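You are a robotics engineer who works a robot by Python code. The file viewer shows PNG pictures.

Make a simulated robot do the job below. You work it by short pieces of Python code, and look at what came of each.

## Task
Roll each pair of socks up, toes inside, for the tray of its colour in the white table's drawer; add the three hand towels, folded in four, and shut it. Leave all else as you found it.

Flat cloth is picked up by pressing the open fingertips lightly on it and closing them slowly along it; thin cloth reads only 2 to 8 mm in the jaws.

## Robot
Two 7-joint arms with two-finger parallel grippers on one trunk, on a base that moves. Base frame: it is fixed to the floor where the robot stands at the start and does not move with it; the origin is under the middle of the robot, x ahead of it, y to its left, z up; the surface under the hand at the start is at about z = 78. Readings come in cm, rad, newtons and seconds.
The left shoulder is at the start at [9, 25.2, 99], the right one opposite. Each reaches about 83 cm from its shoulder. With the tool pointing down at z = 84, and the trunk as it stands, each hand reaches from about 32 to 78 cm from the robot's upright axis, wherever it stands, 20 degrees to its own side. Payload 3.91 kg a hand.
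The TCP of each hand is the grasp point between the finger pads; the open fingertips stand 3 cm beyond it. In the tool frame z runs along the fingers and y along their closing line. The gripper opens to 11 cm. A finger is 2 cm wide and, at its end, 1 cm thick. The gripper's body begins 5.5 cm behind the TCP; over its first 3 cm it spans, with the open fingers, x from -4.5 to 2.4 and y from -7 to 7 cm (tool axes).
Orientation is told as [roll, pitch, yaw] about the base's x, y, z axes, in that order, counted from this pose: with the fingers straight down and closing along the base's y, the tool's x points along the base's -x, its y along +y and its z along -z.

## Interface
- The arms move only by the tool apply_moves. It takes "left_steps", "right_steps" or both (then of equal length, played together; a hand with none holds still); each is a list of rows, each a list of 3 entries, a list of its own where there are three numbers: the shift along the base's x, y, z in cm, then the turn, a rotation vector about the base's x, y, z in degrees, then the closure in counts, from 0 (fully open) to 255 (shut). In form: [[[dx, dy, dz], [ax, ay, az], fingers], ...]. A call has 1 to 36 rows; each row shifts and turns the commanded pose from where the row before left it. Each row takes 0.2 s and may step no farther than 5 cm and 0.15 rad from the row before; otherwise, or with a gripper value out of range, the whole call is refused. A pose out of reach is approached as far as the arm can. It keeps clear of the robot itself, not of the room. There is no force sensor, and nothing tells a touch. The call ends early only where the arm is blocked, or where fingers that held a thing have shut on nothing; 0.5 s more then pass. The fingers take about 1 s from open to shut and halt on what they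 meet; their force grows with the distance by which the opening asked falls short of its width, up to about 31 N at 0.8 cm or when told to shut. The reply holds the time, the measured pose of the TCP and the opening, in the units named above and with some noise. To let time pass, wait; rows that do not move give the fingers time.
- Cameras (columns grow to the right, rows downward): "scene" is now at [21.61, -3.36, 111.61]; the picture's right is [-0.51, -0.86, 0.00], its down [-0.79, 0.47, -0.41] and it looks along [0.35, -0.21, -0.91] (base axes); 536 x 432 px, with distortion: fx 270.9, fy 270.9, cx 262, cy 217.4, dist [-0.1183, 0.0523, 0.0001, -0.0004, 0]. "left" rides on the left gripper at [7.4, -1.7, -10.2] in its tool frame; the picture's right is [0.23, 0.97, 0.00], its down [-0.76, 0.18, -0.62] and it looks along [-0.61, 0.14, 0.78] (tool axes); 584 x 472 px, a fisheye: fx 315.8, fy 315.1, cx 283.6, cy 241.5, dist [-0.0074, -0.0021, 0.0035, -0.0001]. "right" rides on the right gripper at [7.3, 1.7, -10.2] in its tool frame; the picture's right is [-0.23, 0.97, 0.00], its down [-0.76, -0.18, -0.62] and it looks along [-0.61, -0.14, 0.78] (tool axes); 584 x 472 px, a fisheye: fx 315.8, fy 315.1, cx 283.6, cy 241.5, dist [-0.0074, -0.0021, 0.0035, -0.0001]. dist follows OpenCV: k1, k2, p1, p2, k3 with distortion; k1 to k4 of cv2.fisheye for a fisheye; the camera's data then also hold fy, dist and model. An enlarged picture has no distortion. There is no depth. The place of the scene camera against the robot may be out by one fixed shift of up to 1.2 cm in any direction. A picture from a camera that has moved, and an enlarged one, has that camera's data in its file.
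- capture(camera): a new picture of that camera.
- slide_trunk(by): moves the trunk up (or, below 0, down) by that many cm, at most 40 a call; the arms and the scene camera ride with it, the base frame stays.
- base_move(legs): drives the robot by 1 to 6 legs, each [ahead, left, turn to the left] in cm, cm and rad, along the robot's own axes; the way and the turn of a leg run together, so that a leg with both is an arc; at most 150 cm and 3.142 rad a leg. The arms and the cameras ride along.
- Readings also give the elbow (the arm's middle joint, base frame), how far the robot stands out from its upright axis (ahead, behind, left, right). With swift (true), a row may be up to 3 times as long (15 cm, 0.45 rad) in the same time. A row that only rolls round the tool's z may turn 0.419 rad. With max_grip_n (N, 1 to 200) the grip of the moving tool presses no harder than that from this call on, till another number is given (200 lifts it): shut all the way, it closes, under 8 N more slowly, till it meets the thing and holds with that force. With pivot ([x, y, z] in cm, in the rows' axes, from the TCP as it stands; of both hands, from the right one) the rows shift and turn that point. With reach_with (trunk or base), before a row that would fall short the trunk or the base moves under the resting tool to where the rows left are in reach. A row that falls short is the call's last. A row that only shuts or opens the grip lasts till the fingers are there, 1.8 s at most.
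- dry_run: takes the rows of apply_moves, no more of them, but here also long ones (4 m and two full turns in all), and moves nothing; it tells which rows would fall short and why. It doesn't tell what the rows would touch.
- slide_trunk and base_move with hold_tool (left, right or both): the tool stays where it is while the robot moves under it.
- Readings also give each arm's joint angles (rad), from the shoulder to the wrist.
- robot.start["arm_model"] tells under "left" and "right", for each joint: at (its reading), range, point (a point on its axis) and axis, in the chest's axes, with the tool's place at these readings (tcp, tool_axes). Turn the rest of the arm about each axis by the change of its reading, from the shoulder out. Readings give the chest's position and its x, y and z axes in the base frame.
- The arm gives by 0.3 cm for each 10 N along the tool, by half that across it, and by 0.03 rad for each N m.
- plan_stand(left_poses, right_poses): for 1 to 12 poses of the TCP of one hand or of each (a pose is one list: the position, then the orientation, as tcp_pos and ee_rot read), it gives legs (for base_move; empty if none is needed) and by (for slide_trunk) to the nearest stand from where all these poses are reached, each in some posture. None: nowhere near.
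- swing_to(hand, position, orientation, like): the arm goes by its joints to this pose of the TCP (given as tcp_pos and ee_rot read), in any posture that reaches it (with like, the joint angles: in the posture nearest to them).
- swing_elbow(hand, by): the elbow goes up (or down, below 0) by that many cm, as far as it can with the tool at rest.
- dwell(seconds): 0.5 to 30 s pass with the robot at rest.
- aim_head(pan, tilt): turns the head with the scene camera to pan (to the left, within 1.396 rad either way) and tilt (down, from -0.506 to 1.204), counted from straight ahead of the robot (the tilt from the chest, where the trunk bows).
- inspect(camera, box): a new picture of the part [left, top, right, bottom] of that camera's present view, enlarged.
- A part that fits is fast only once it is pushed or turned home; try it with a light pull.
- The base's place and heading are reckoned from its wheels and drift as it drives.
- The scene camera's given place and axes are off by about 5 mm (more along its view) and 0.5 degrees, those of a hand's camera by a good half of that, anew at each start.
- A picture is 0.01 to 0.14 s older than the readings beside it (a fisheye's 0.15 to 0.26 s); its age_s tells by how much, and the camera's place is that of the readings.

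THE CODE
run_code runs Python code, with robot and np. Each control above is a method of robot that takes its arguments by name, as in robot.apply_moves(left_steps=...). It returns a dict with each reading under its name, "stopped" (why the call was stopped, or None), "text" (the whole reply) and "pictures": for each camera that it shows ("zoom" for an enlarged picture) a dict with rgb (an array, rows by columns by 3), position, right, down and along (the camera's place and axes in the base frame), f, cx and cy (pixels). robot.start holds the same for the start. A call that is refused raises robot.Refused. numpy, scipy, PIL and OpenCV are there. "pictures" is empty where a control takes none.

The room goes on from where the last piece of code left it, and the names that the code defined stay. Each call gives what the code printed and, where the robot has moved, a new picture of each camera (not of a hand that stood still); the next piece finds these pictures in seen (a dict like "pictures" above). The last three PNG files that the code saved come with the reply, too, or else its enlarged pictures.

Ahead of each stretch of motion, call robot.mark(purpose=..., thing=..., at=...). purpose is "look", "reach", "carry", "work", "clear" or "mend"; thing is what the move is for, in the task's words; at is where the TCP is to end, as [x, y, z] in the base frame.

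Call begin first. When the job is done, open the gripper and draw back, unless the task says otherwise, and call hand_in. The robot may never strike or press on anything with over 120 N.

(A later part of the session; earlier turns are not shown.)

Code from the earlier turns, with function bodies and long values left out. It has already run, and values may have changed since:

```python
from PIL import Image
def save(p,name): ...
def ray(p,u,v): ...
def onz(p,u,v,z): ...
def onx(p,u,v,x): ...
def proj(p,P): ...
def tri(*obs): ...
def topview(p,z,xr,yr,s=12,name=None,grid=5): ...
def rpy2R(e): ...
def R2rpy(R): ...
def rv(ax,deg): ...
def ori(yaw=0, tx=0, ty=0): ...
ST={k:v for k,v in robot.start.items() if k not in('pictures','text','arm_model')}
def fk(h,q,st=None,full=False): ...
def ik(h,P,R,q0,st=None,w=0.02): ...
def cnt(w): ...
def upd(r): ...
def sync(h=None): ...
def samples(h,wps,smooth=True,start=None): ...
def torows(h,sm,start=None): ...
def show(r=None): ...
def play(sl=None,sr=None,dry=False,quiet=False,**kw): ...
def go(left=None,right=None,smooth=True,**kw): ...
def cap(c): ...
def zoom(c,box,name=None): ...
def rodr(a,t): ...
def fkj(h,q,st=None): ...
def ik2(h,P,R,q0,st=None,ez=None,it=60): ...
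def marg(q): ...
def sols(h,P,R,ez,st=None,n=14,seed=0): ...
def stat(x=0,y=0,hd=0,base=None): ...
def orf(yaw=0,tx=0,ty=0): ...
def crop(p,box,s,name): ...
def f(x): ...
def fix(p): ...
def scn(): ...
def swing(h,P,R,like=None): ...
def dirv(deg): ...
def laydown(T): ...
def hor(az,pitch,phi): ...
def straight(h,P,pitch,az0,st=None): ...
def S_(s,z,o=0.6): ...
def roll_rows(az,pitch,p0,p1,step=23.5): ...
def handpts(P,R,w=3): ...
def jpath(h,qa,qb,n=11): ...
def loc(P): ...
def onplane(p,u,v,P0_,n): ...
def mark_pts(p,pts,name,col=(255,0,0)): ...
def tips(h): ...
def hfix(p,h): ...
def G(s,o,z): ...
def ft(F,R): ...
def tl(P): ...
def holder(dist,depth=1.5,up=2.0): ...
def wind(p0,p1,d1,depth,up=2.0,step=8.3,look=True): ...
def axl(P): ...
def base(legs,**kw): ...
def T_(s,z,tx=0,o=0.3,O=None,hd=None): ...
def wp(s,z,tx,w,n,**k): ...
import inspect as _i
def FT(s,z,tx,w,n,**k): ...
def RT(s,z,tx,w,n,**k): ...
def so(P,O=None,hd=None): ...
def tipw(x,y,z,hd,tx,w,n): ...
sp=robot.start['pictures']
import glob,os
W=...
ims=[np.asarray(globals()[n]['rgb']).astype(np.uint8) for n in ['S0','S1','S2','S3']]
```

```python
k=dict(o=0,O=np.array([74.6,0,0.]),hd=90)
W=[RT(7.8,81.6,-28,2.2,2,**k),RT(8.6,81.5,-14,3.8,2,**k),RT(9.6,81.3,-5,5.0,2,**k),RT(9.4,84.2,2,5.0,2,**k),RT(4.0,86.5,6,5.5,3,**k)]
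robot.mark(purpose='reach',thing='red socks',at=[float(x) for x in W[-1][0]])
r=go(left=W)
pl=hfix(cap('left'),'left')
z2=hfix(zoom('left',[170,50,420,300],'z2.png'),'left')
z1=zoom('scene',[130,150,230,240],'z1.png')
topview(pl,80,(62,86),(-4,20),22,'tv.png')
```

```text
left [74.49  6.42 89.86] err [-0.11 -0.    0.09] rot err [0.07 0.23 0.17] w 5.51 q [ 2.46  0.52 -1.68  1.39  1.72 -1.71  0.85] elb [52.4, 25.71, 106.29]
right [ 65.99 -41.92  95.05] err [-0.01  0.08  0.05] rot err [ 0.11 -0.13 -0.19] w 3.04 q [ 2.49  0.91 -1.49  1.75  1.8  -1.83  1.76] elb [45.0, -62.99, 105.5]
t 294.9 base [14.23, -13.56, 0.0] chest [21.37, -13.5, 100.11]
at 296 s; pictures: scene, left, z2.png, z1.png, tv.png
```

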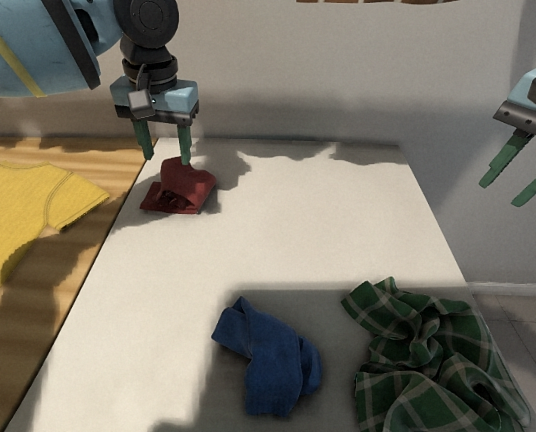

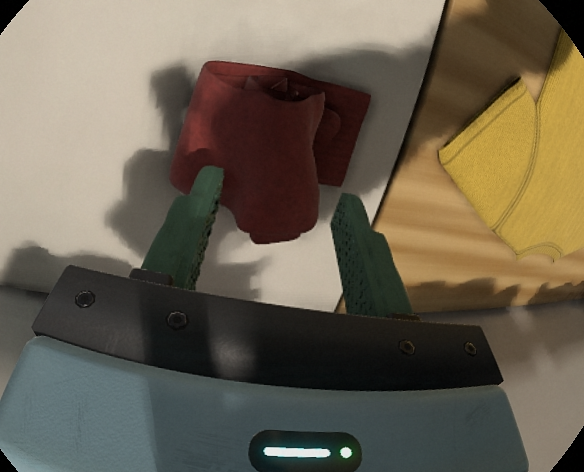

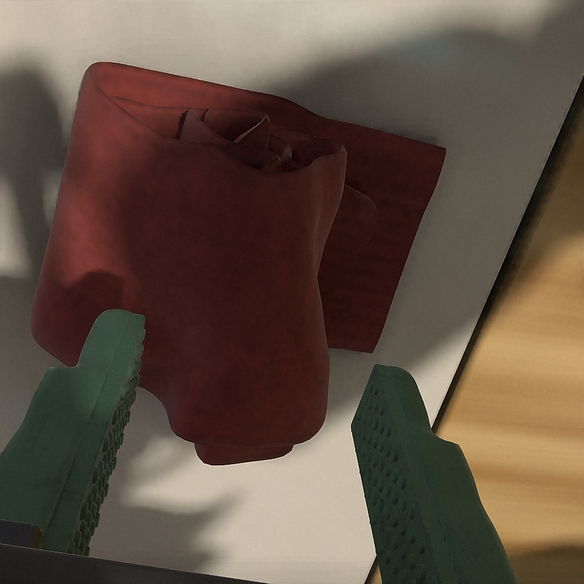

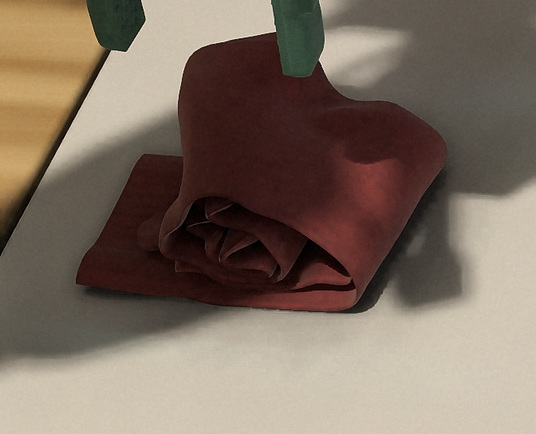

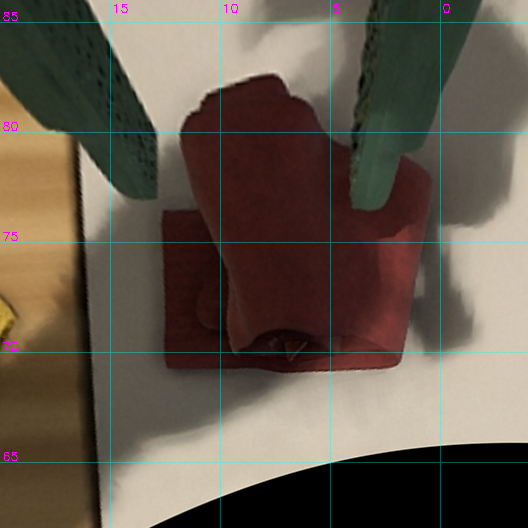

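```python
k=dict(o=0,O=np.array([74.3,0,0.]),hd=88)
W=[wp(7.0,84.0,8,7.4,2,**k),wp(7.0,79.85,8,7.4,3,**k),wp(6.9,79.8,8,4.5,3,**k),wp(6.9,79.8,8,2.0,3,**k),wp(6.9,79.8,8,0,3,**k)]
robot.mark(purpose='reach',thing='red socks',at=[float(x) for x in W[-1][0]])
r=go(left=W,max_grip_n=10)
z2=zoom('left',[150,50,420,320],'z2.png')
z1=zoom('scene',[130,150,230,240],'z1.png')
```

```text
left [74.39  6.42 82.82] err [-0.14 -0.06  0.05] rot err [-0.09  0.12  0.05] w 1.53 q [ 2.36  0.53 -1.74  1.44  1.63 -1.61  0.86] elb [52.8, 25.9, 103.3]
right [ 65.97 -41.92  95.05] err [-0.03  0.08  0.05] rot err [ 0.11 -0.13 -0.19] w 3.04 q [ 2.48  0.91 -1.5   1.75  1.8  -1.83  1.76] elb [44.99, -62.99, 105.58]
t 302.3 base [14.23, -13.56, 0.0] chest [21.33, -13.49, 100.2]
at 302 s; pictures: scene, left, z2.png, z1.png
```

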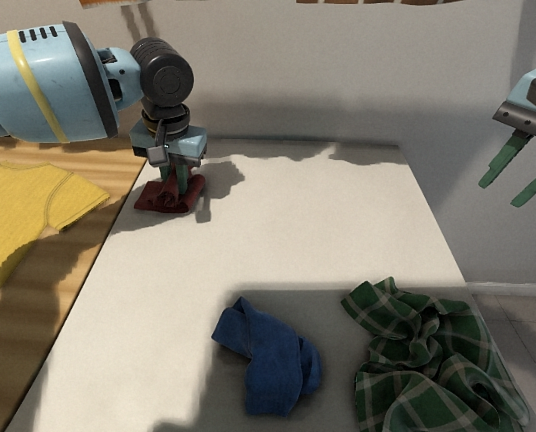

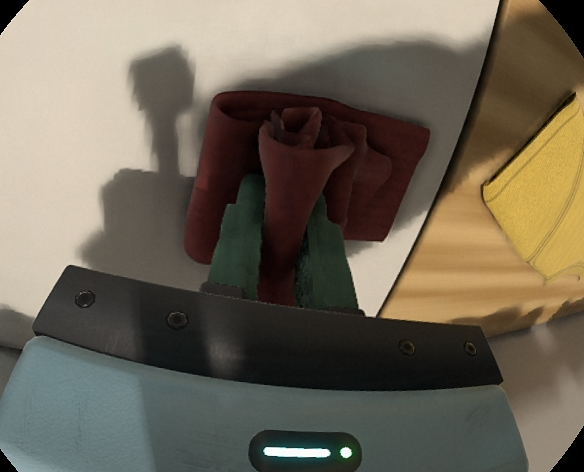

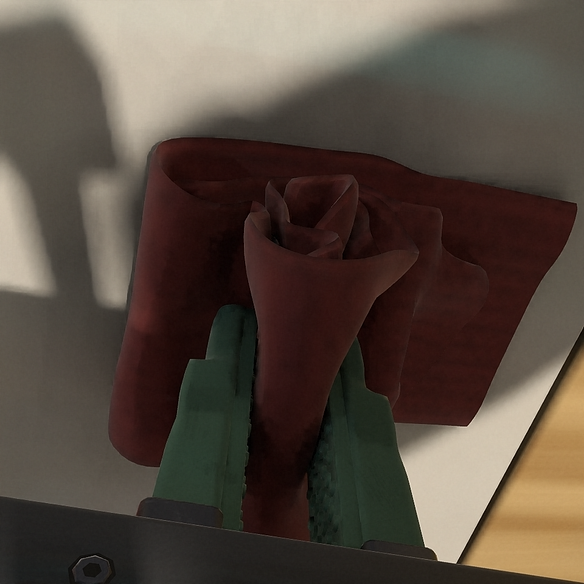

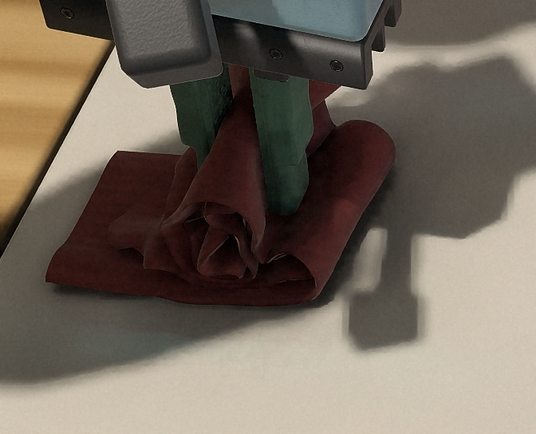

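```python
k=dict(o=0,O=np.array([74.3,0,0.]),hd=88)
W=[wp(7.0,81.3,-6,0,2,**k),wp(8.0,82.0,-28,0,3,**k),wp(8.8,81.3,-50,0,3,**k)]
robot.mark(purpose='work',thing='red socks',at=[float(x) for x in W[-1][0]])
r=go(left=W)
z2=zoom('left',[150,50,420,320],'z2.png')
z1=zoom('scene',[120,150,220,240],'z1.png')
```

```text
left [74.57 11.07 83.3 ] err [-0.12 -0.02  0.07] rot err [-0.01  0.17 -0.06] w 1.44 q [ 2.    0.88 -1.34  1.32  2.26 -1.3   0.29] elb [45.91, 35.61, 94.8]
right [ 65.97 -41.93  95.05] err [-0.03  0.07  0.05] rot err [ 0.11 -0.13 -0.19] w 3.04 q [ 2.49  0.91 -1.49  1.75  1.8  -1.83  1.76] elb [45.01, -62.99, 105.51]
t 304.5 base [14.23, -13.56, 0.0] chest [21.34, -13.52, 100.11]
at 305 s; pictures: scene, left, z2.png, z1.png
```

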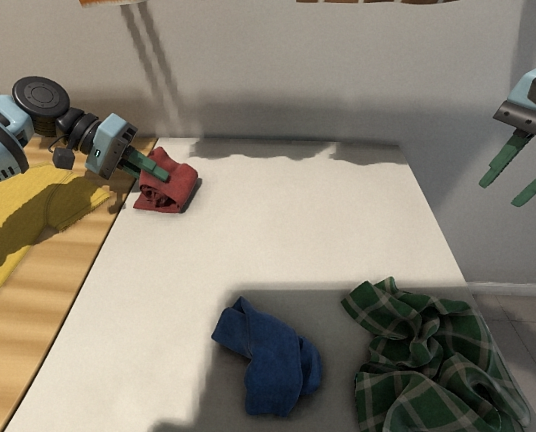

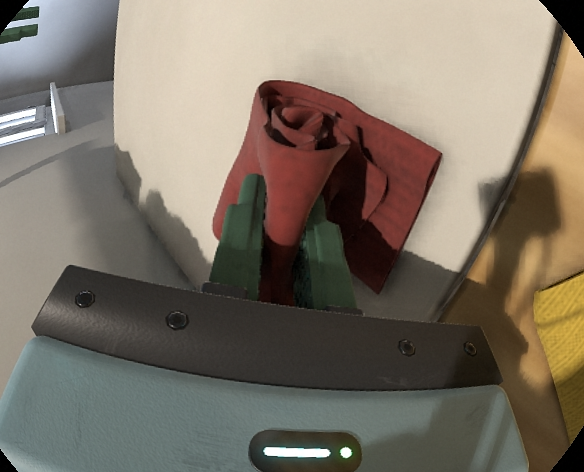

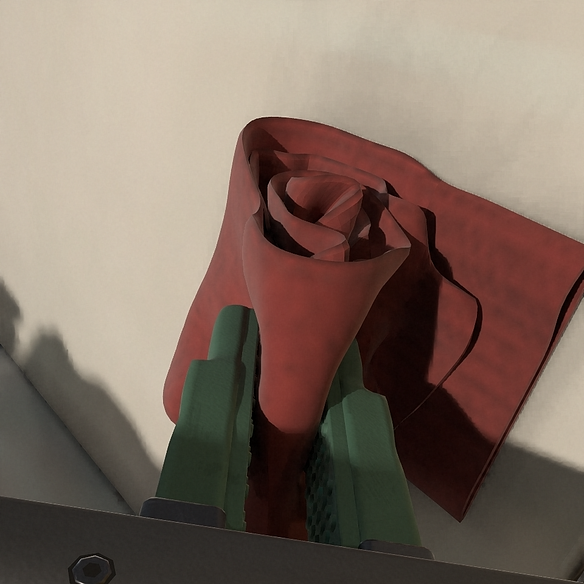

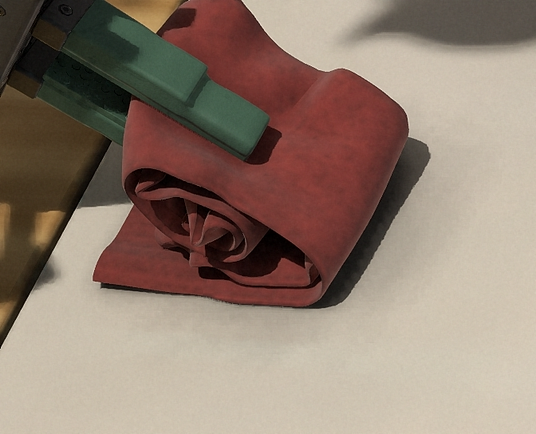

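```python
k=dict(o=0,O=np.array([74.3,0,0.]),hd=88)
W=[RT(8.6,82.0,-35,3.2,2,**k),RT(9.2,82.0,-20,5.2,2,**k),RT(10.0,82.0,-8,6.4,2,**k),RT(9.8,85.0,-2,6.4,2,**k),RT(4.0,89,0,6.0,3,**k)]
robot.mark(purpose='clear',thing='red socks',at=[float(x) for x in W[-1][0]])
r=go(left=W,max_grip_n=200)
pl=hfix(cap('left'),'left')
z2=hfix(zoom('left',[190,40,400,250],'z2.png'),'left')
z1=zoom('scene',[120,145,220,235],'z1.png')
topview(pl,80,(62,86),(-4,20),22,'tv.png')
```

```text
left [74.43  7.03 92.05] err [-0.11  0.03  0.05] rot err [0.01 0.17 0.28] w 6.1 q [ 2.44  0.57 -1.59  1.38  1.75 -1.72  0.79] elb [51.58, 27.22, 106.21]
right [ 65.98 -41.9   95.05] err [-0.02  0.1   0.05] rot err [ 0.07 -0.09 -0.19] w 3.04 q [ 2.48  0.91 -1.5   1.75  1.8  -1.82  1.76] elb [45.0, -63.0, 105.69]
t 308.0 base [14.23, -13.56, 0.0] chest [21.29, -13.46, 100.42]
at 309 s; pictures: scene, left, z2.png, z1.png, tv.png
```

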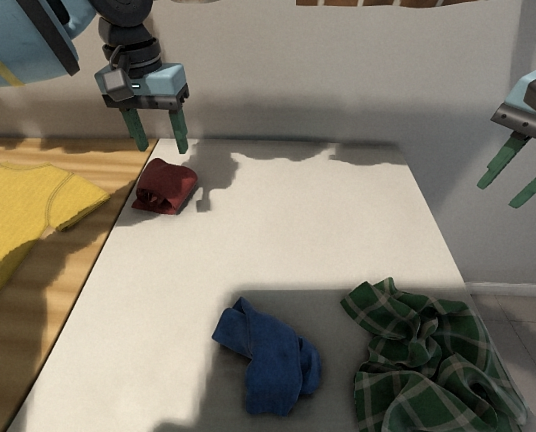

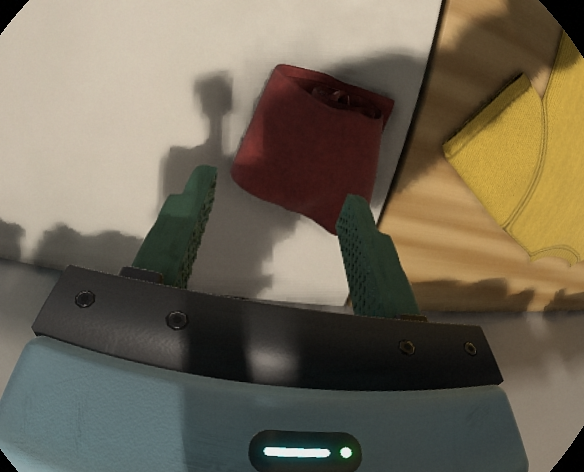

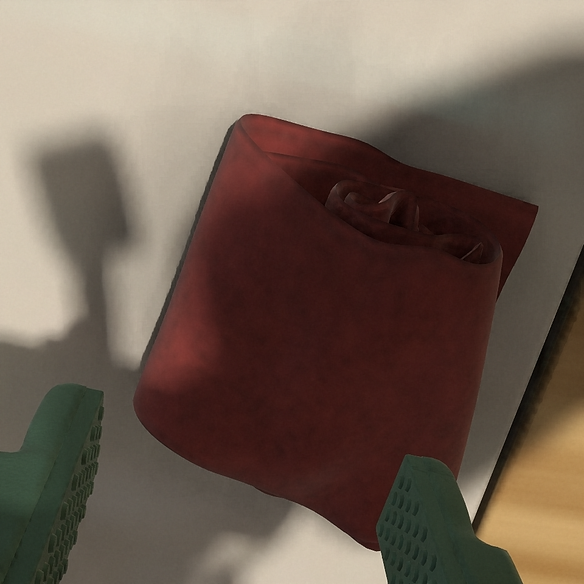

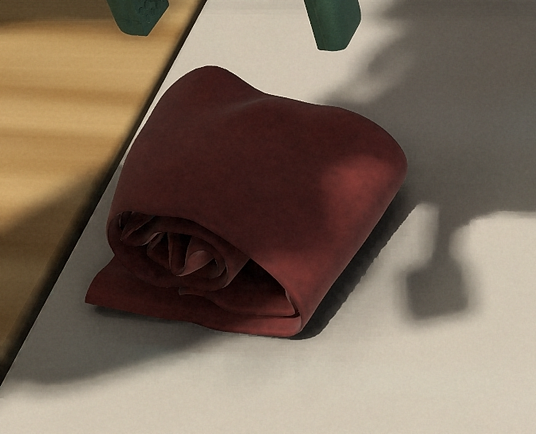

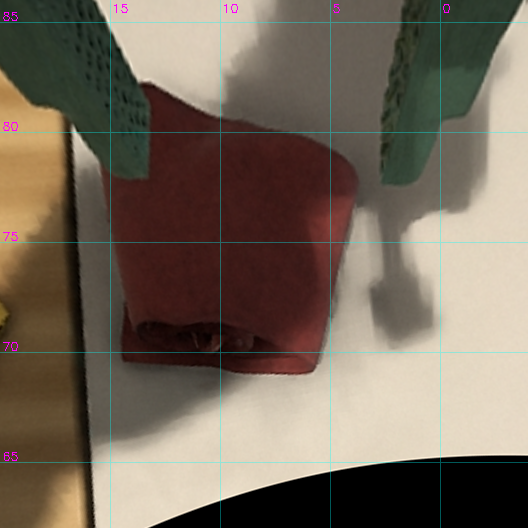

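```python
z1=fix(zoom('scene',[195,285,335,425],'z1.png'))
a=np.asarray(z1['rgb']).astype(float); a=np.clip((a/255)**0.6*255*1.25,0,255); Image.fromarray(a.astype(np.uint8)).save('z1.png')
im=topview(z1,79.5,(38,58),(-24,-4),36,None); Image.fromarray(np.clip((im/255.)**0.6*255*1.25,0,255).astype(np.uint8)).save('tv.png')
```

```text
at 310 s; pictures: z1.png, tv.png
```

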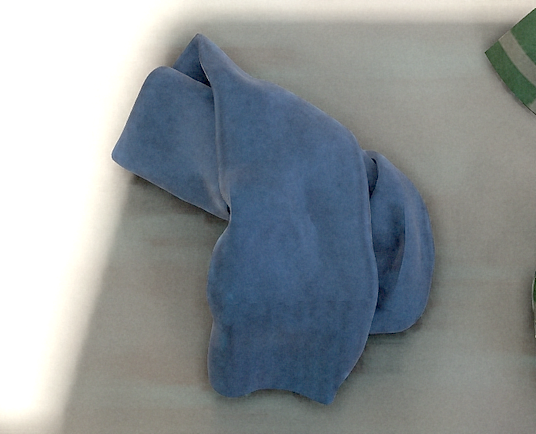

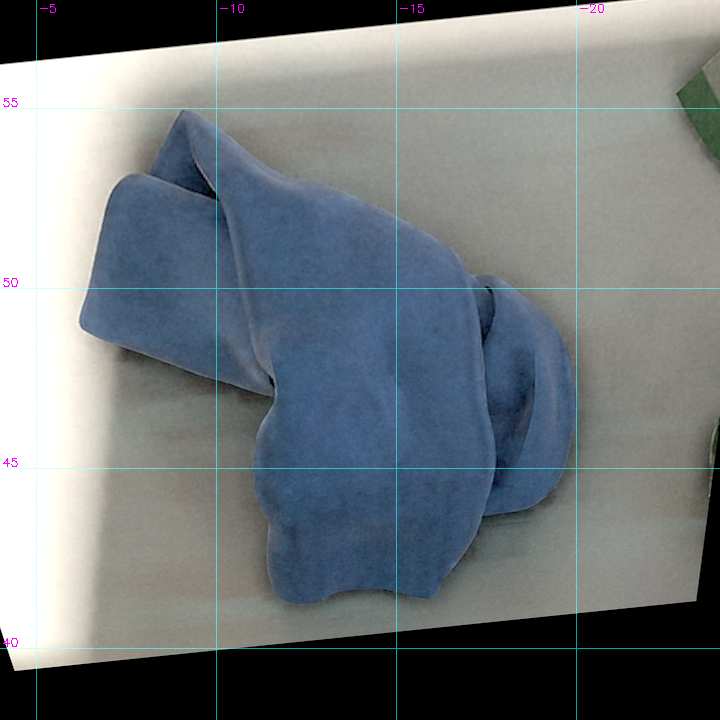

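```python
am=robot.start['arm_model']['right']
print({k:(v if k!='joints' else None) for k,v in am.items()} if isinstance(am,dict) else am)
for yaw in (90,-90):
    for tx in (0,):
        R=ori(yaw,tx,0);P=ft([43.2,-13.8,78.3],R)
        print(yaw,tx,[np.round(q,2).tolist() for q in sols('right',P,R,100)])
for yaw in (90,):
    R=ori(yaw,0,0)
    r=go(right=[(ft([52,-24,93],ori(30)),ori(30),3,10),(ft([43.2,-13.8,86],R),R,3,8),(ft([43.2,-13.8,78.3],R),R,3,4)],dry=True)
```

```text
{'at': [0.25412, 2.31954, 0.56863, 2.42322, -1.0369, 1.11771, -2.05041], 'range': [[-1.15192, 2.96706], [-0.40143, 2.56563], [-2.56563, 2.56563], [0.03491, 2.51327], [-2.86234, 2.86234], [-2.00713, 2.00713], [-3.00197, 3.00197]], 'point': [[2.0, -18.2, 0.0], [2.0, -25.2, 0.0], [0.29, -32.51, 6.58], [-1.55, -48.48, 23.71], [5.64, -41.31, 25.31], [18.18, -24.75, 23.11], [21.43, -24.76, 18.68]], 'axis': [[0.0, -1.0, 0.0], [-0.9679, 0.0, -0.2514], [-0.1711, -0.7326, 0.6588], [-0.6764, 0.5736, 0.4621], [0.6003, 0.7928, -0.1053], [-0.7116, 0.4694, -0.5229], [0.591, -0.0026, -0.8067]], 'slides': [False, False, False, False, False, False, False], 'tcp': [29.41, -24.8, 7.79], 'tool_axes': [[-0.8066, 0.009, -0.591], [0.0088, 1.0, 0.0032], [0.591, -0.0026, -0.8067]]}
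90 0 [[2.22, 0.19, -1.55, 2.29, 1.6, -1.58, 0.53], [2.22, 0.19, -1.55, 2.29, -1.54, 1.58, -2.61]]
-90 0 [[2.22, 0.19, -1.55, 2.29, -1.54, 1.58, 0.53], [2.22, 0.19, -1.55, 2.29, 1.6, -1.58, -2.61]]
right rows 22 max step 2.6 max deg 8.0
right hand would fall short: row 16 (row 16: the arm would meet the robot's body; short by 1.2 cm and 0.087 rad; another posture of the arm reaches the last pose; with reach_with the robot looks for a place from which the rows are in reach)
at 310 s; pictures: scene
```

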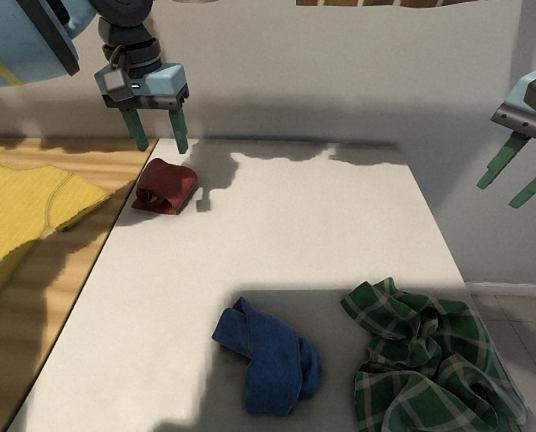

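```python
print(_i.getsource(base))
robot.mark(purpose='reach',thing='blue socks',at=[43.2,-13.8,88])
r=base([[-8,0,0]])
R=ori(90,0,0)
W=[(ft([50,-27,92],ori(25)),ori(25),3,10),(ft([43.2,-13.8,86],R),R,3,9)]
r=go(right=W+[(ft([43.2,-13.8,78.3],R),R,3,4)],dry=True)
```

```text
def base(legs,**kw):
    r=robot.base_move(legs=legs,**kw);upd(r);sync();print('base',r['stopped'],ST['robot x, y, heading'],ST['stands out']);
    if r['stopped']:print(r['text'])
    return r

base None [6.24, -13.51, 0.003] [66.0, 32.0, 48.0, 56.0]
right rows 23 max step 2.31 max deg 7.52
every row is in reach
at 311 s; pictures: scene, right, left
```

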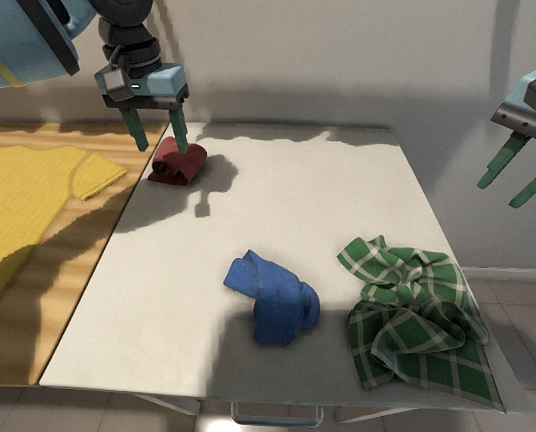

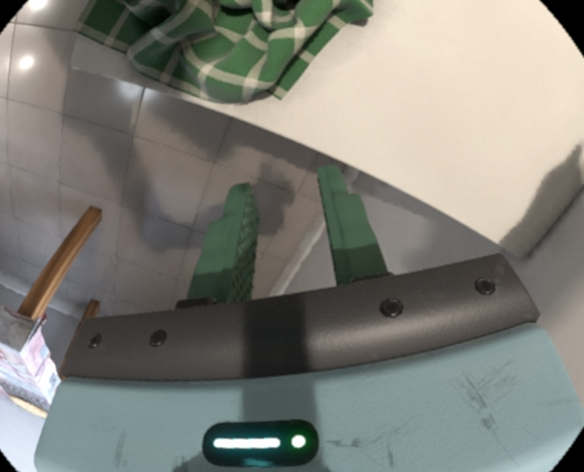

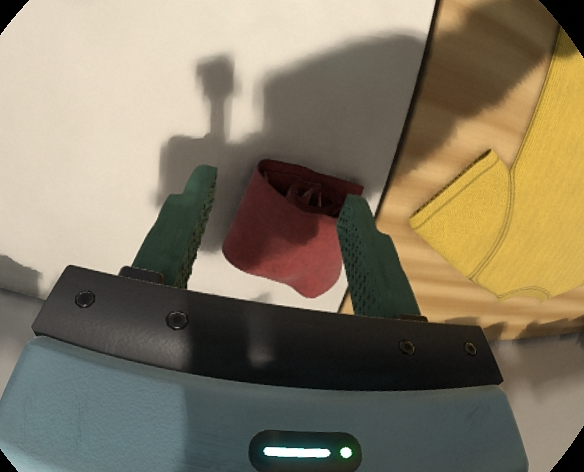

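```python
def bright(p,name,g=0.6,k=1.2):
    a=np.asarray(p['rgb'] if isinstance(p,dict) else p).astype(float)
    Image.fromarray(np.clip((a/255)**g*255*k,0,255).astype(np.uint8)).save(name)
z0=fix(zoom('scene',[210,235,335,360])); bright(z0,'z1.png')
robot.mark(purpose='mend',thing='blue socks',at=[43.2,-13.8,81.3])
r=go(right=W)
pr=cap('right')
z2=zoom('right',[170,60,420,310]); bright(z2,'z2.png')
bright(topview(pr,79.0,(36,58),(-26,-4),30),'tv.png')
```

```text
left [66.57  6.95 92.05] err [-0.04 -0.05  0.01] rot err [0. 0. 0.] w 6.1 q [ 2.44  0.57 -1.59  1.38  1.75 -1.71  0.79] elb [43.78, 27.19, 106.19]
right [ 43.18 -13.81  89.05] err [-0.02 -0.01  0.05] rot err [0.11 0.   0.13] w 3.04 q [ 2.29  0.25 -1.38  2.04  1.75 -1.72  0.25] elb [47.89, -43.91, 103.0]
t 315.8 base [6.21, -13.51, 0.003] chest [13.41, -13.51, 100.45]
at 316 s; pictures: scene, right, z1.png, z2.png, tv.png
```

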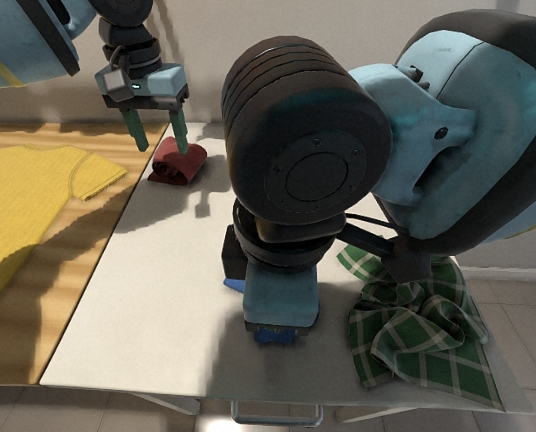

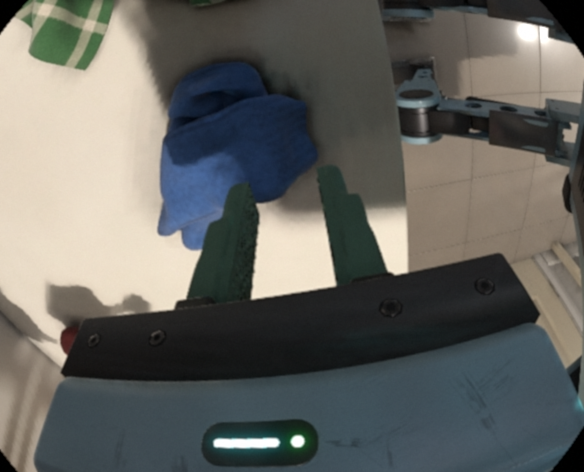

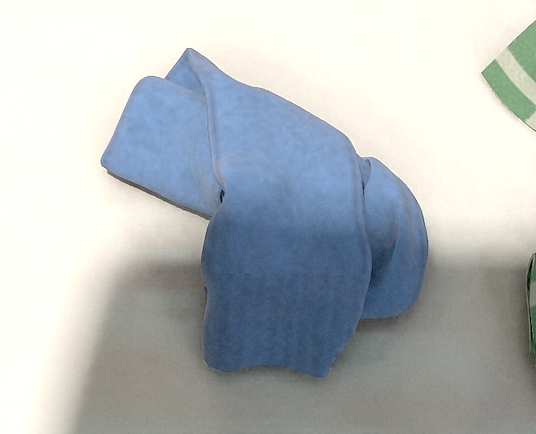

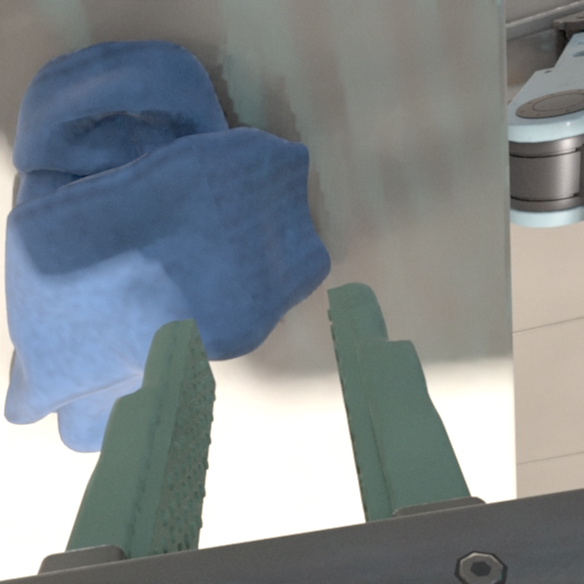

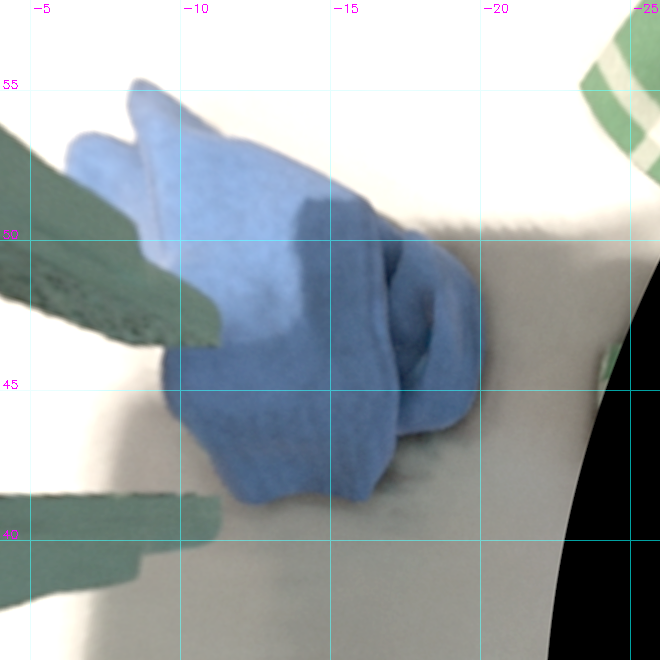

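```python
k=dict(o=0,O=np.array([0,-14.0,0.]),hd=180)   # s = -x ; "rear" finger is the far one
W=[RT(-43.3,81.5,-4,3.2,3,**k),RT(-43.3,78.2,-4,3.2,4,**k)]
print([w[0] for w in W])
r=go(right=W)
z2=zoom('right',[170,60,420,310]); bright(z2,'z2.png')
```

```text
[array([ 41.49, -14.  ,  84.38]), array([ 41.49, -14.  ,  81.08])]
left [66.55  6.97 92.07] err [-0.06 -0.03  0.03] rot err [0. 0. 0.] w 6.1 q [ 2.44  0.57 -1.59  1.38  1.75 -1.71  0.79] elb [43.78, 27.19, 106.19]
right [ 41.47 -14.02  81.27] err [-0.02 -0.02  0.19] rot err [ 0.   -0.07  0.01] w 3.04 q [ 2.2   0.24 -1.54  2.17  1.52 -1.62  0.36] elb [48.1, -43.79, 99.3]
t 317.5 base [6.21, -13.51, 0.003] chest [13.4, -13.5, 100.42]
at 318 s; pictures: scene, right, z2.png
```

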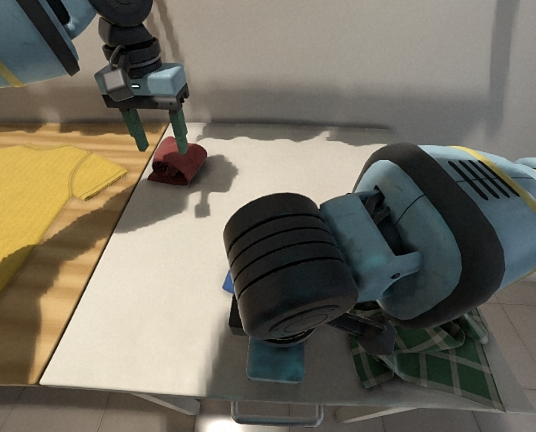

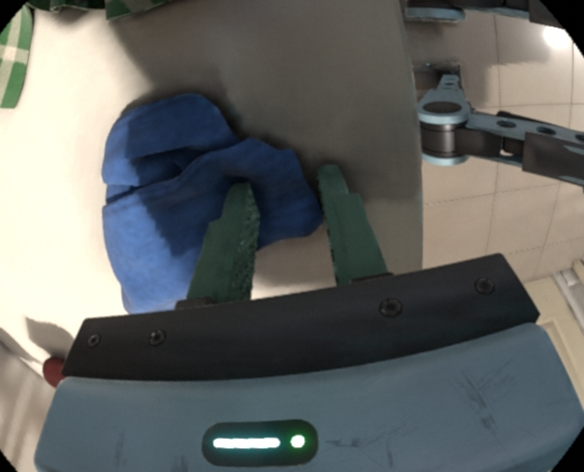

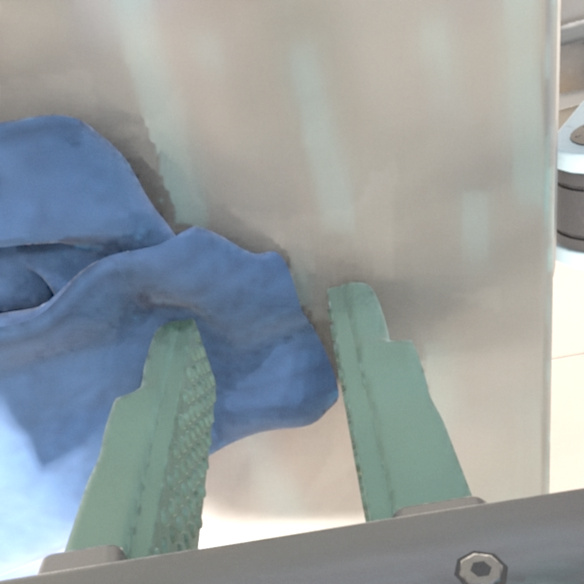

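```python
W=[RT(-43.3,78.15,-4,1.8,3,**k),RT(-43.3,78.1,-4,0.5,3,**k)]
P,R,_,_=RT(-43.3,78.1,-4,0.4,2,**k); W.append((P,R,0,1))
r=go(right=W)
z2=zoom('right',[170,60,420,310]); bright(z2,'z2.png')
```

```text
left [66.55  6.97 92.06] err [-0.06 -0.03  0.02] rot err [0. 0. 0.] w 6.1 q [ 2.44  0.57 -1.59  1.38  1.75 -1.71  0.79] elb [43.78, 27.19, 106.19]
right [ 42.81 -13.95  81.32] err [-0.08  0.05  0.24] rot err [ 0.   -0.01  0.13] w 0.29 q [ 2.2   0.26 -1.54  2.13  1.52 -1.62  0.3 ] elb [48.11, -44.1, 99.3]
t 322.9 base [6.21, -13.51, 0.003] chest [13.4, -13.5, 100.41]
at 323 s; pictures: scene, right, z2.png
```

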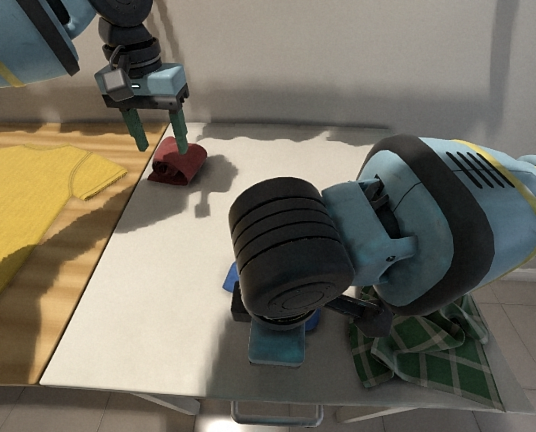

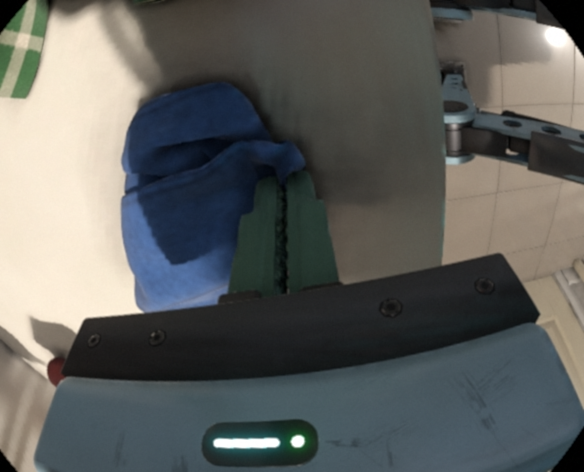

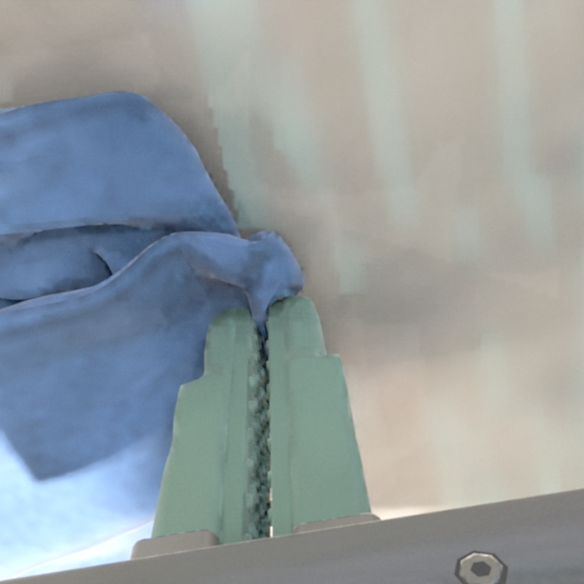

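```python
W=[tipw(44.5,-14,83,180,-4,0,3),tipw(51,-14,89.5,180,0,0,4),tipw(59,-14,96,180,0,0,5)]
robot.mark(purpose='mend',thing='blue socks',at=[float(x) for x in W[-1][0]])
r=go(right=W)
z1=zoom('scene',[190,150,370,340]); bright(z1,'z1.png',0.8,1.1)
```

```text
left [66.57  6.98 92.03] err [-0.04 -0.02 -0.01] rot err [0. 0. 0.] w 6.1 q [ 2.44  0.57 -1.59  1.38  1.75 -1.71  0.79] elb [43.78, 27.19, 106.19]
right [ 58.98 -14.04  99.06] err [-0.02 -0.04  0.06] rot err [0.   0.   0.01] w 0.29 q [ 2.52  0.17 -1.45  1.35  1.85 -1.8  -0.33] elb [46.58, -41.2, 110.19]
t 325.7 base [6.21, -13.5, 0.003] chest [13.43, -13.49, 100.43]
at 326 s; pictures: scene, right, z1.png
```

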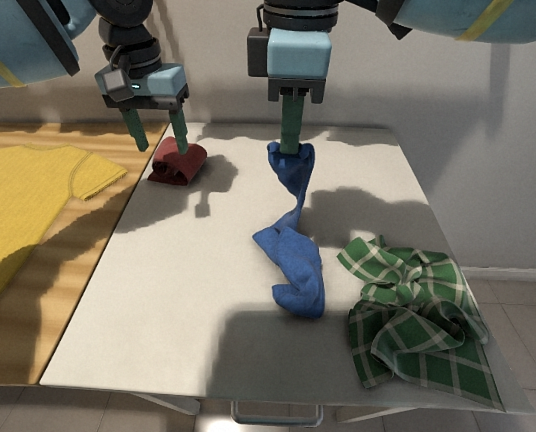

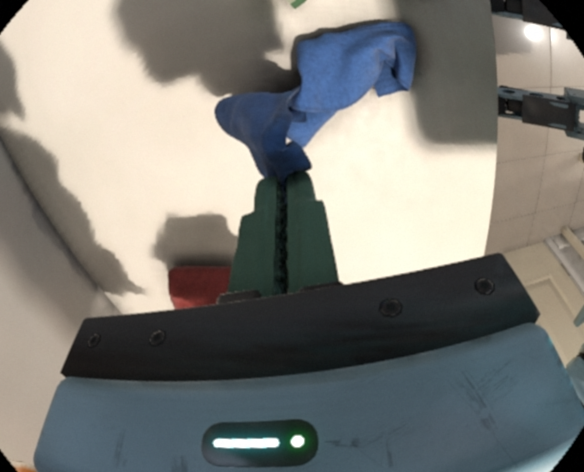

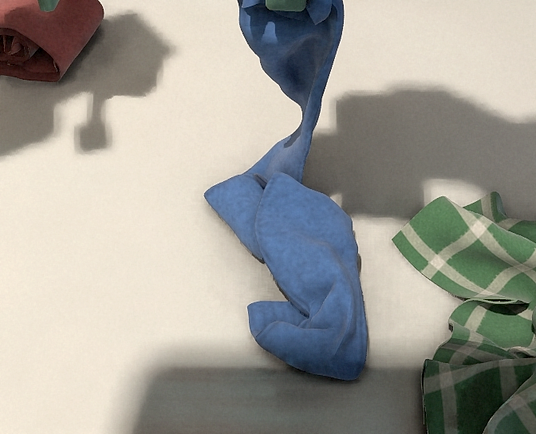

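```python
def tw(x,y,z,yaw,tx,ty,w,n):
    R=ori(yaw,tx,ty); return (ft([x,y,z],R),R,w,n)
W=[tw(61,-13,101,135,0,-5,0,6),tw(62,-12,106,180,0,-20,0,7)]
r=go(right=W,dry=True)
if 'every row' in r['text']:
    r=go(right=W)
    z1=zoom('scene',[180,60,380,330]); bright(z1,'z1.png',0.8,1.1)
```

```text
right rows 13 max step 1.01 max deg 7.54
every row is in reach
left [66.57  6.96 92.05] err [-0.04 -0.04  0.01] rot err [0. 0. 0.] w 6.1 q [ 2.44  0.57 -1.59  1.38  1.75 -1.72  0.79] elb [43.8, 27.18, 106.09]
right [ 60.94 -12.02 108.91] err [-0.03 -0.02  0.09] rot err [ 0.    0.12 -0.02] w 0.25 q [ 2.66  0.09 -1.34  1.27  1.61 -1.83 -1.93] elb [44.71, -38.6, 114.7]
t 329.3 base [6.21, -13.51, 0.003] chest [13.43, -13.53, 100.37]
at 330 s; pictures: scene, right, z1.png
```

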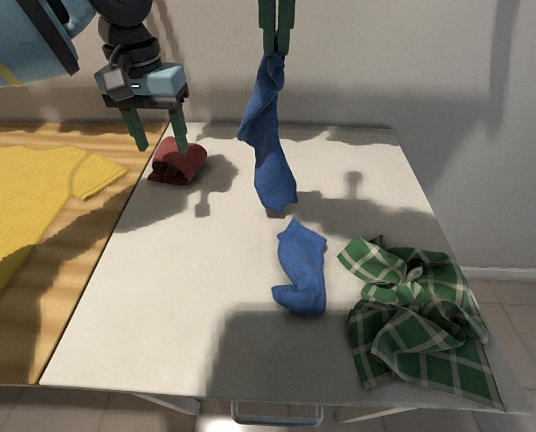

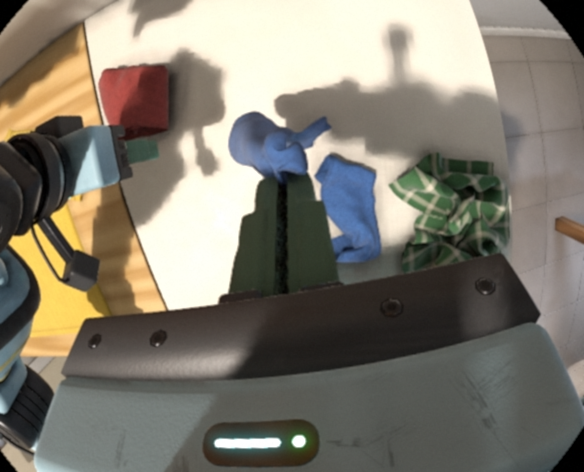

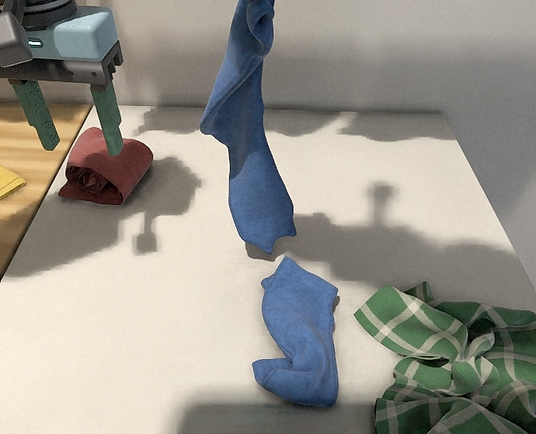

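```python
za=fix(zoom('scene',[200,40,340,225])); bright(za,'z1.png',0.7,1.1)
zb=zoom('right',[210,80,390,270]); bright(zb,'z2.png',0.8,1.0)
zc=fix(zoom('scene',[255,210,350,325])); bright(zc,'z3.png',0.7,1.1)
```

```text
at 331 s; pictures: z1.png, z2.png, z3.png
```

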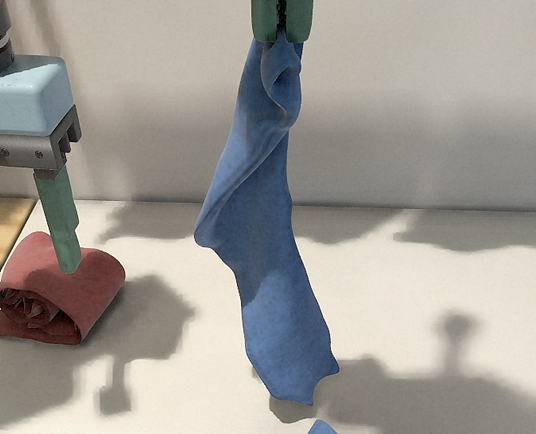

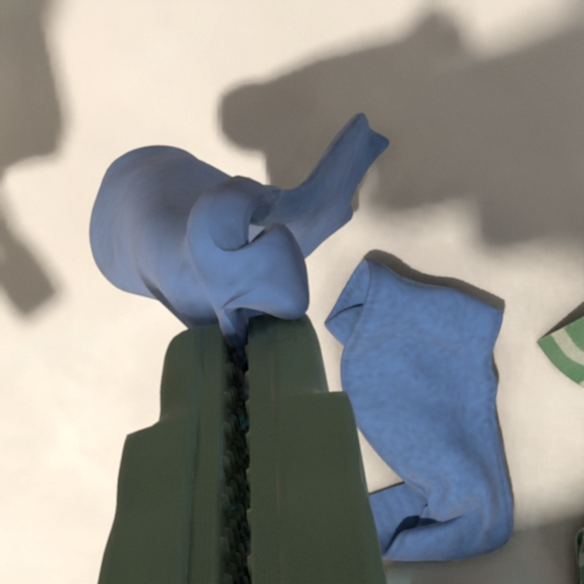

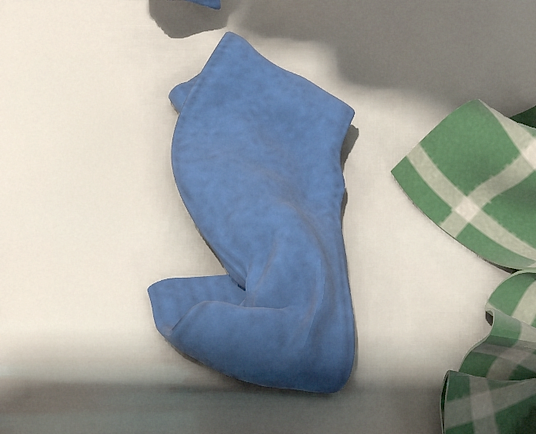

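```python
print('lowpt',tri((za,313,403),(zb,353,212)), tri((za,313,403),(zb,388,142)))
print('pt2',tri((za,340,368),(zb,388,142)),tri((za,340,368),(zb,362,114)))
print('heel',tri((za,196,240),(zb,92,215)))
print('tip',ST['right_tcp_pos']+3*rpy2R(ST['right_ee_rot'])[:,2])
for nm,(u,v) in dict(a=(230,33),b=(354,113),c=(170,97),d=(150,288),e=(338,392),f=(245,290)).items(): print(nm,onz(zc,u,v,78.7).round(1))
```

```text
lowpt (array([ 63.77, -15.48,  79.55]), [0.02, 0.02]) (array([ 66.39, -16.68,  76.88]), [1.08, 1.08])
pt2 (array([ 66.26, -17.38,  81.17]), [0.01, 0.01]) (array([ 67.67, -17.06,  79.81]), [0.48, 0.48])
heel (array([65.71, -6.7 , 92.38]), [0.04, 0.04])
tip [ 61.96 -12.02 106.09]
a [ 62.8 -16.   78.7]
b [ 58.6 -21.7  78.7]
c [ 58.6 -13.4  78.7]
d [ 49.2 -13.2  78.7]
e [ 45.8 -20.4  78.7]
f [ 49.5 -16.9  78.7]
at 331 s; pictures: none, as the robot has not moved
```

```python
def tww(x,y,z,yaw,lean,w,n,tx=0):
    # lean: fingers point to world +x by that many degrees
    R=rv([0,1,0],-lean)@ori(yaw,tx,0); return (ft([x,y,z],R),R,w,n)
W=[tww(62,-8,106.3,123,18,0,8),tww(62.5,-4,106.0,66,15,0,8)]
WL=[([52,19,95],ori(-20),4.0,10)]
r=go(right=W+[tww(65,-7.7,102.5,64,15,0,4),tww(69,-14,95,45,12,0,6),tww(72,-20.5,88,22,10,0,6),tww(73.5,-26,82,5,5,0,6,-20),tww(74,-28.5,79,0,0,0,4,-35)],left=WL,dry=True)
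if 'every row' in r['text']:
    robot.mark(purpose='mend',thing='blue socks',at=[74,-30,81.5])
    r=go(right=W,left=WL)
    za=fix(zoom('scene',[150,30,320,235])); bright(za,'z1.png',0.7,1.1)
    zb=zoom('right',[190,60,410,280]); bright(zb,'z2.png',0.8,1.0)
```

```text
left rows 42 max step 1.91 max deg 1.82
right rows 42 max step 1.84 max deg 7.13
right hand would fall short: row 8 (row 8: the arm would meet the robot's body; short by 0.2 cm and 0.122 rad; another posture of the arm reaches the last pose; with reach_with the robot looks for a place from which the rows are in reach)
at 331 s; pictures: scene
```

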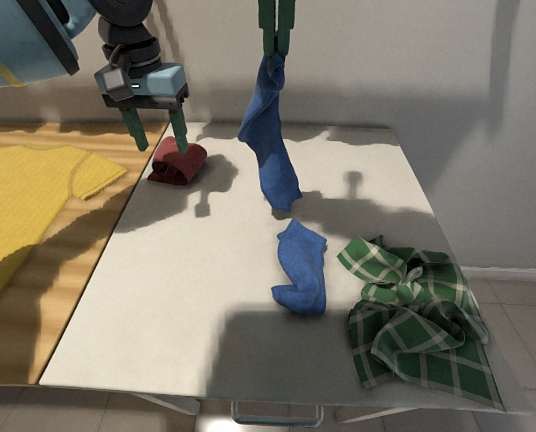

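```python
def tww(x,y,z,yaw,lean,lh,w,n,tx=0):
    # lean: fingers point toward heading lh by that many degrees
    R=rv(dirv(lh+90),-lean)@ori(yaw,tx,0); return (ft([x,y,z],R),R,w,n)
print(tww(0,0,0,0,30,50,0,1)[1][:,2])
W=[tww(62,-8,106.3,123,28,35,0,8),tww(62.5,-4,106.0,66,32,55,0,8)]
W2=[tww(65,-7.7,102.5,64,28,50,0,4),tww(69,-14,95,45,20,35,0,6),tww(72,-20.5,88,22,12,20,0,6),tww(73.5,-26,82,5,5,0,0,6,20),tww(74,-28.5,79,0,0,0,0,4,35)]
r=go(right=W+W2,left=WL,dry=True)
```

```text
[ 0.32  0.38 -0.87]
left rows 42 max step 1.91 max deg 1.82
right rows 42 max step 1.77 max deg 7.71
every row is in reach
at 331 s; pictures: scene
```

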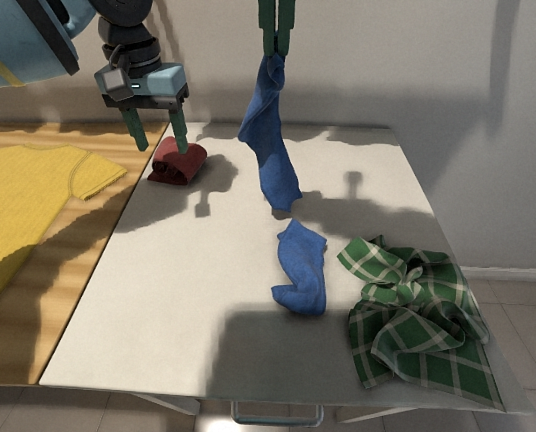

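```python
robot.mark(purpose='mend',thing='blue socks',at=[74,-30,81.5])
r=go(right=W,left=WL)
za=fix(zoom('scene',[150,30,320,235])); bright(za,'z1.png',0.7,1.1)
zb=zoom('right',[190,40,430,280]); bright(zb,'z2.png',0.8,1.0)
```

```text
left [51.98 18.96 95.06] err [-0.02 -0.04  0.06] rot err [-0.04 -0.11  0.  ] w 4.03 q [ 2.51  1.11 -1.48  1.97  1.85 -1.85  0.55] elb [31.49, 40.2, 104.81]
right [ 61.54  -5.26 108.56] err [-0.05  0.04  0.02] rot err [-0.08  0.12  0.04] w 0.23 q [ 2.55  0.12 -1.26  1.32  1.66 -1.46  0.14] elb [46.1, -39.7, 111.61]
t 334.5 base [6.21, -13.51, 0.003] chest [13.42, -13.51, 100.43]
at 335 s; pictures: scene, right, left, z1.png, z2.png
```

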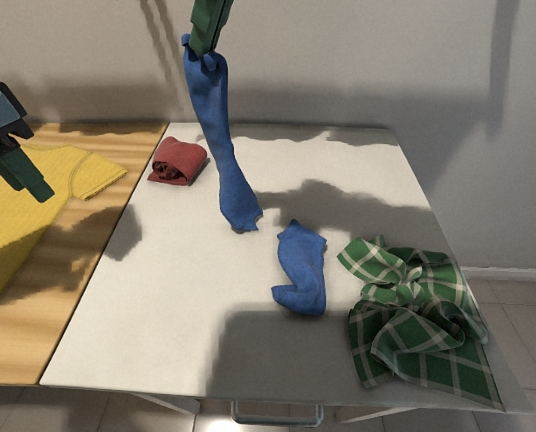

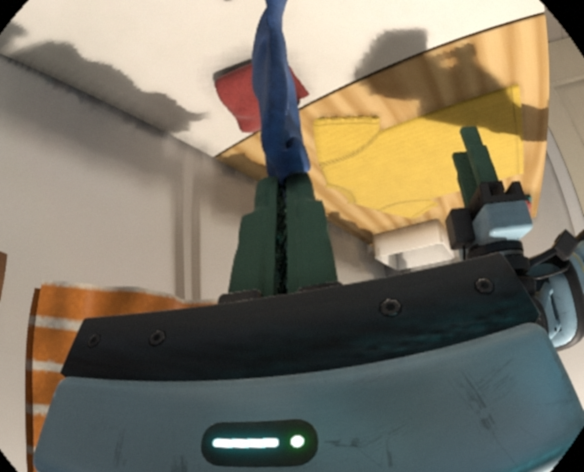

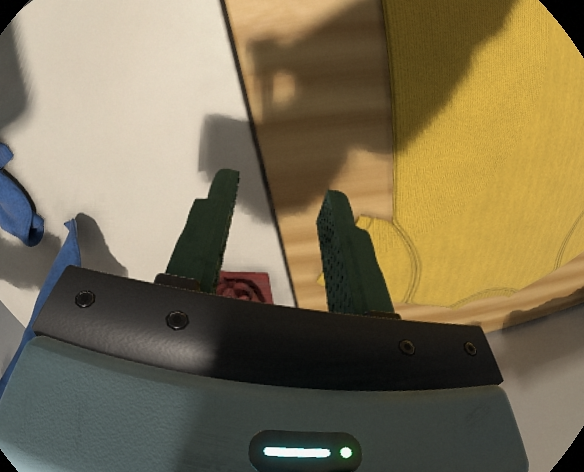

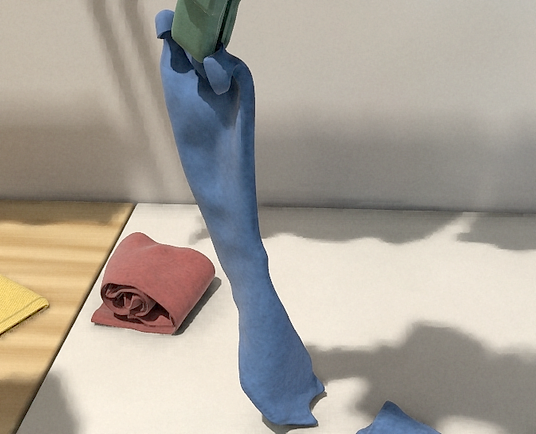

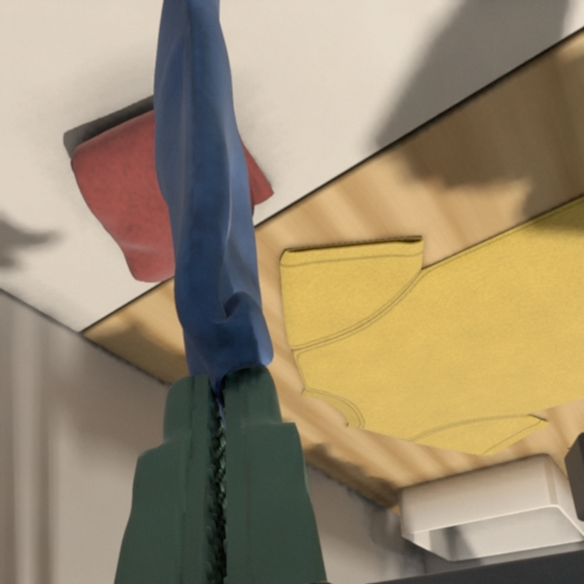

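```python
print(onz(za,300,422,78.4), onz(za,268,420,78.4))
W=[tww(65.3,-5.3,104.6,64,32,50,0,3),tww(68.3,-7.2,101.5,60,30,42,0,3),tww(71,-10,97.5,52,27,35,0,3)]
r=go(right=W)
za=fix(zoom('scene',[190,60,350,250])); bright(za,'z1.png',0.7,1.1)
```

```text
[59.91 -8.55 78.4 ] [59.85 -5.78 78.4 ]
left [51.98 18.97 95.11] err [-0.02 -0.03  0.11] rot err [-0.04 -0.11  0.  ] w 4.03 q [ 2.51  1.11 -1.48  1.97  1.85 -1.85  0.55] elb [31.49, 40.2, 104.81]
right [ 69.9  -10.79 100.22] err [ 0.02 -0.01  0.05] rot err [ 0.04 -0.04 -0.2 ] w 0.23 q [ 2.46  0.15 -1.41  1.22  1.52 -1.43  0.2 ] elb [47.19, -40.9, 108.29]
t 337.6 base [6.21, -13.5, 0.003] chest [13.42, -13.51, 100.41]
at 338 s; pictures: scene, right, z1.png
```

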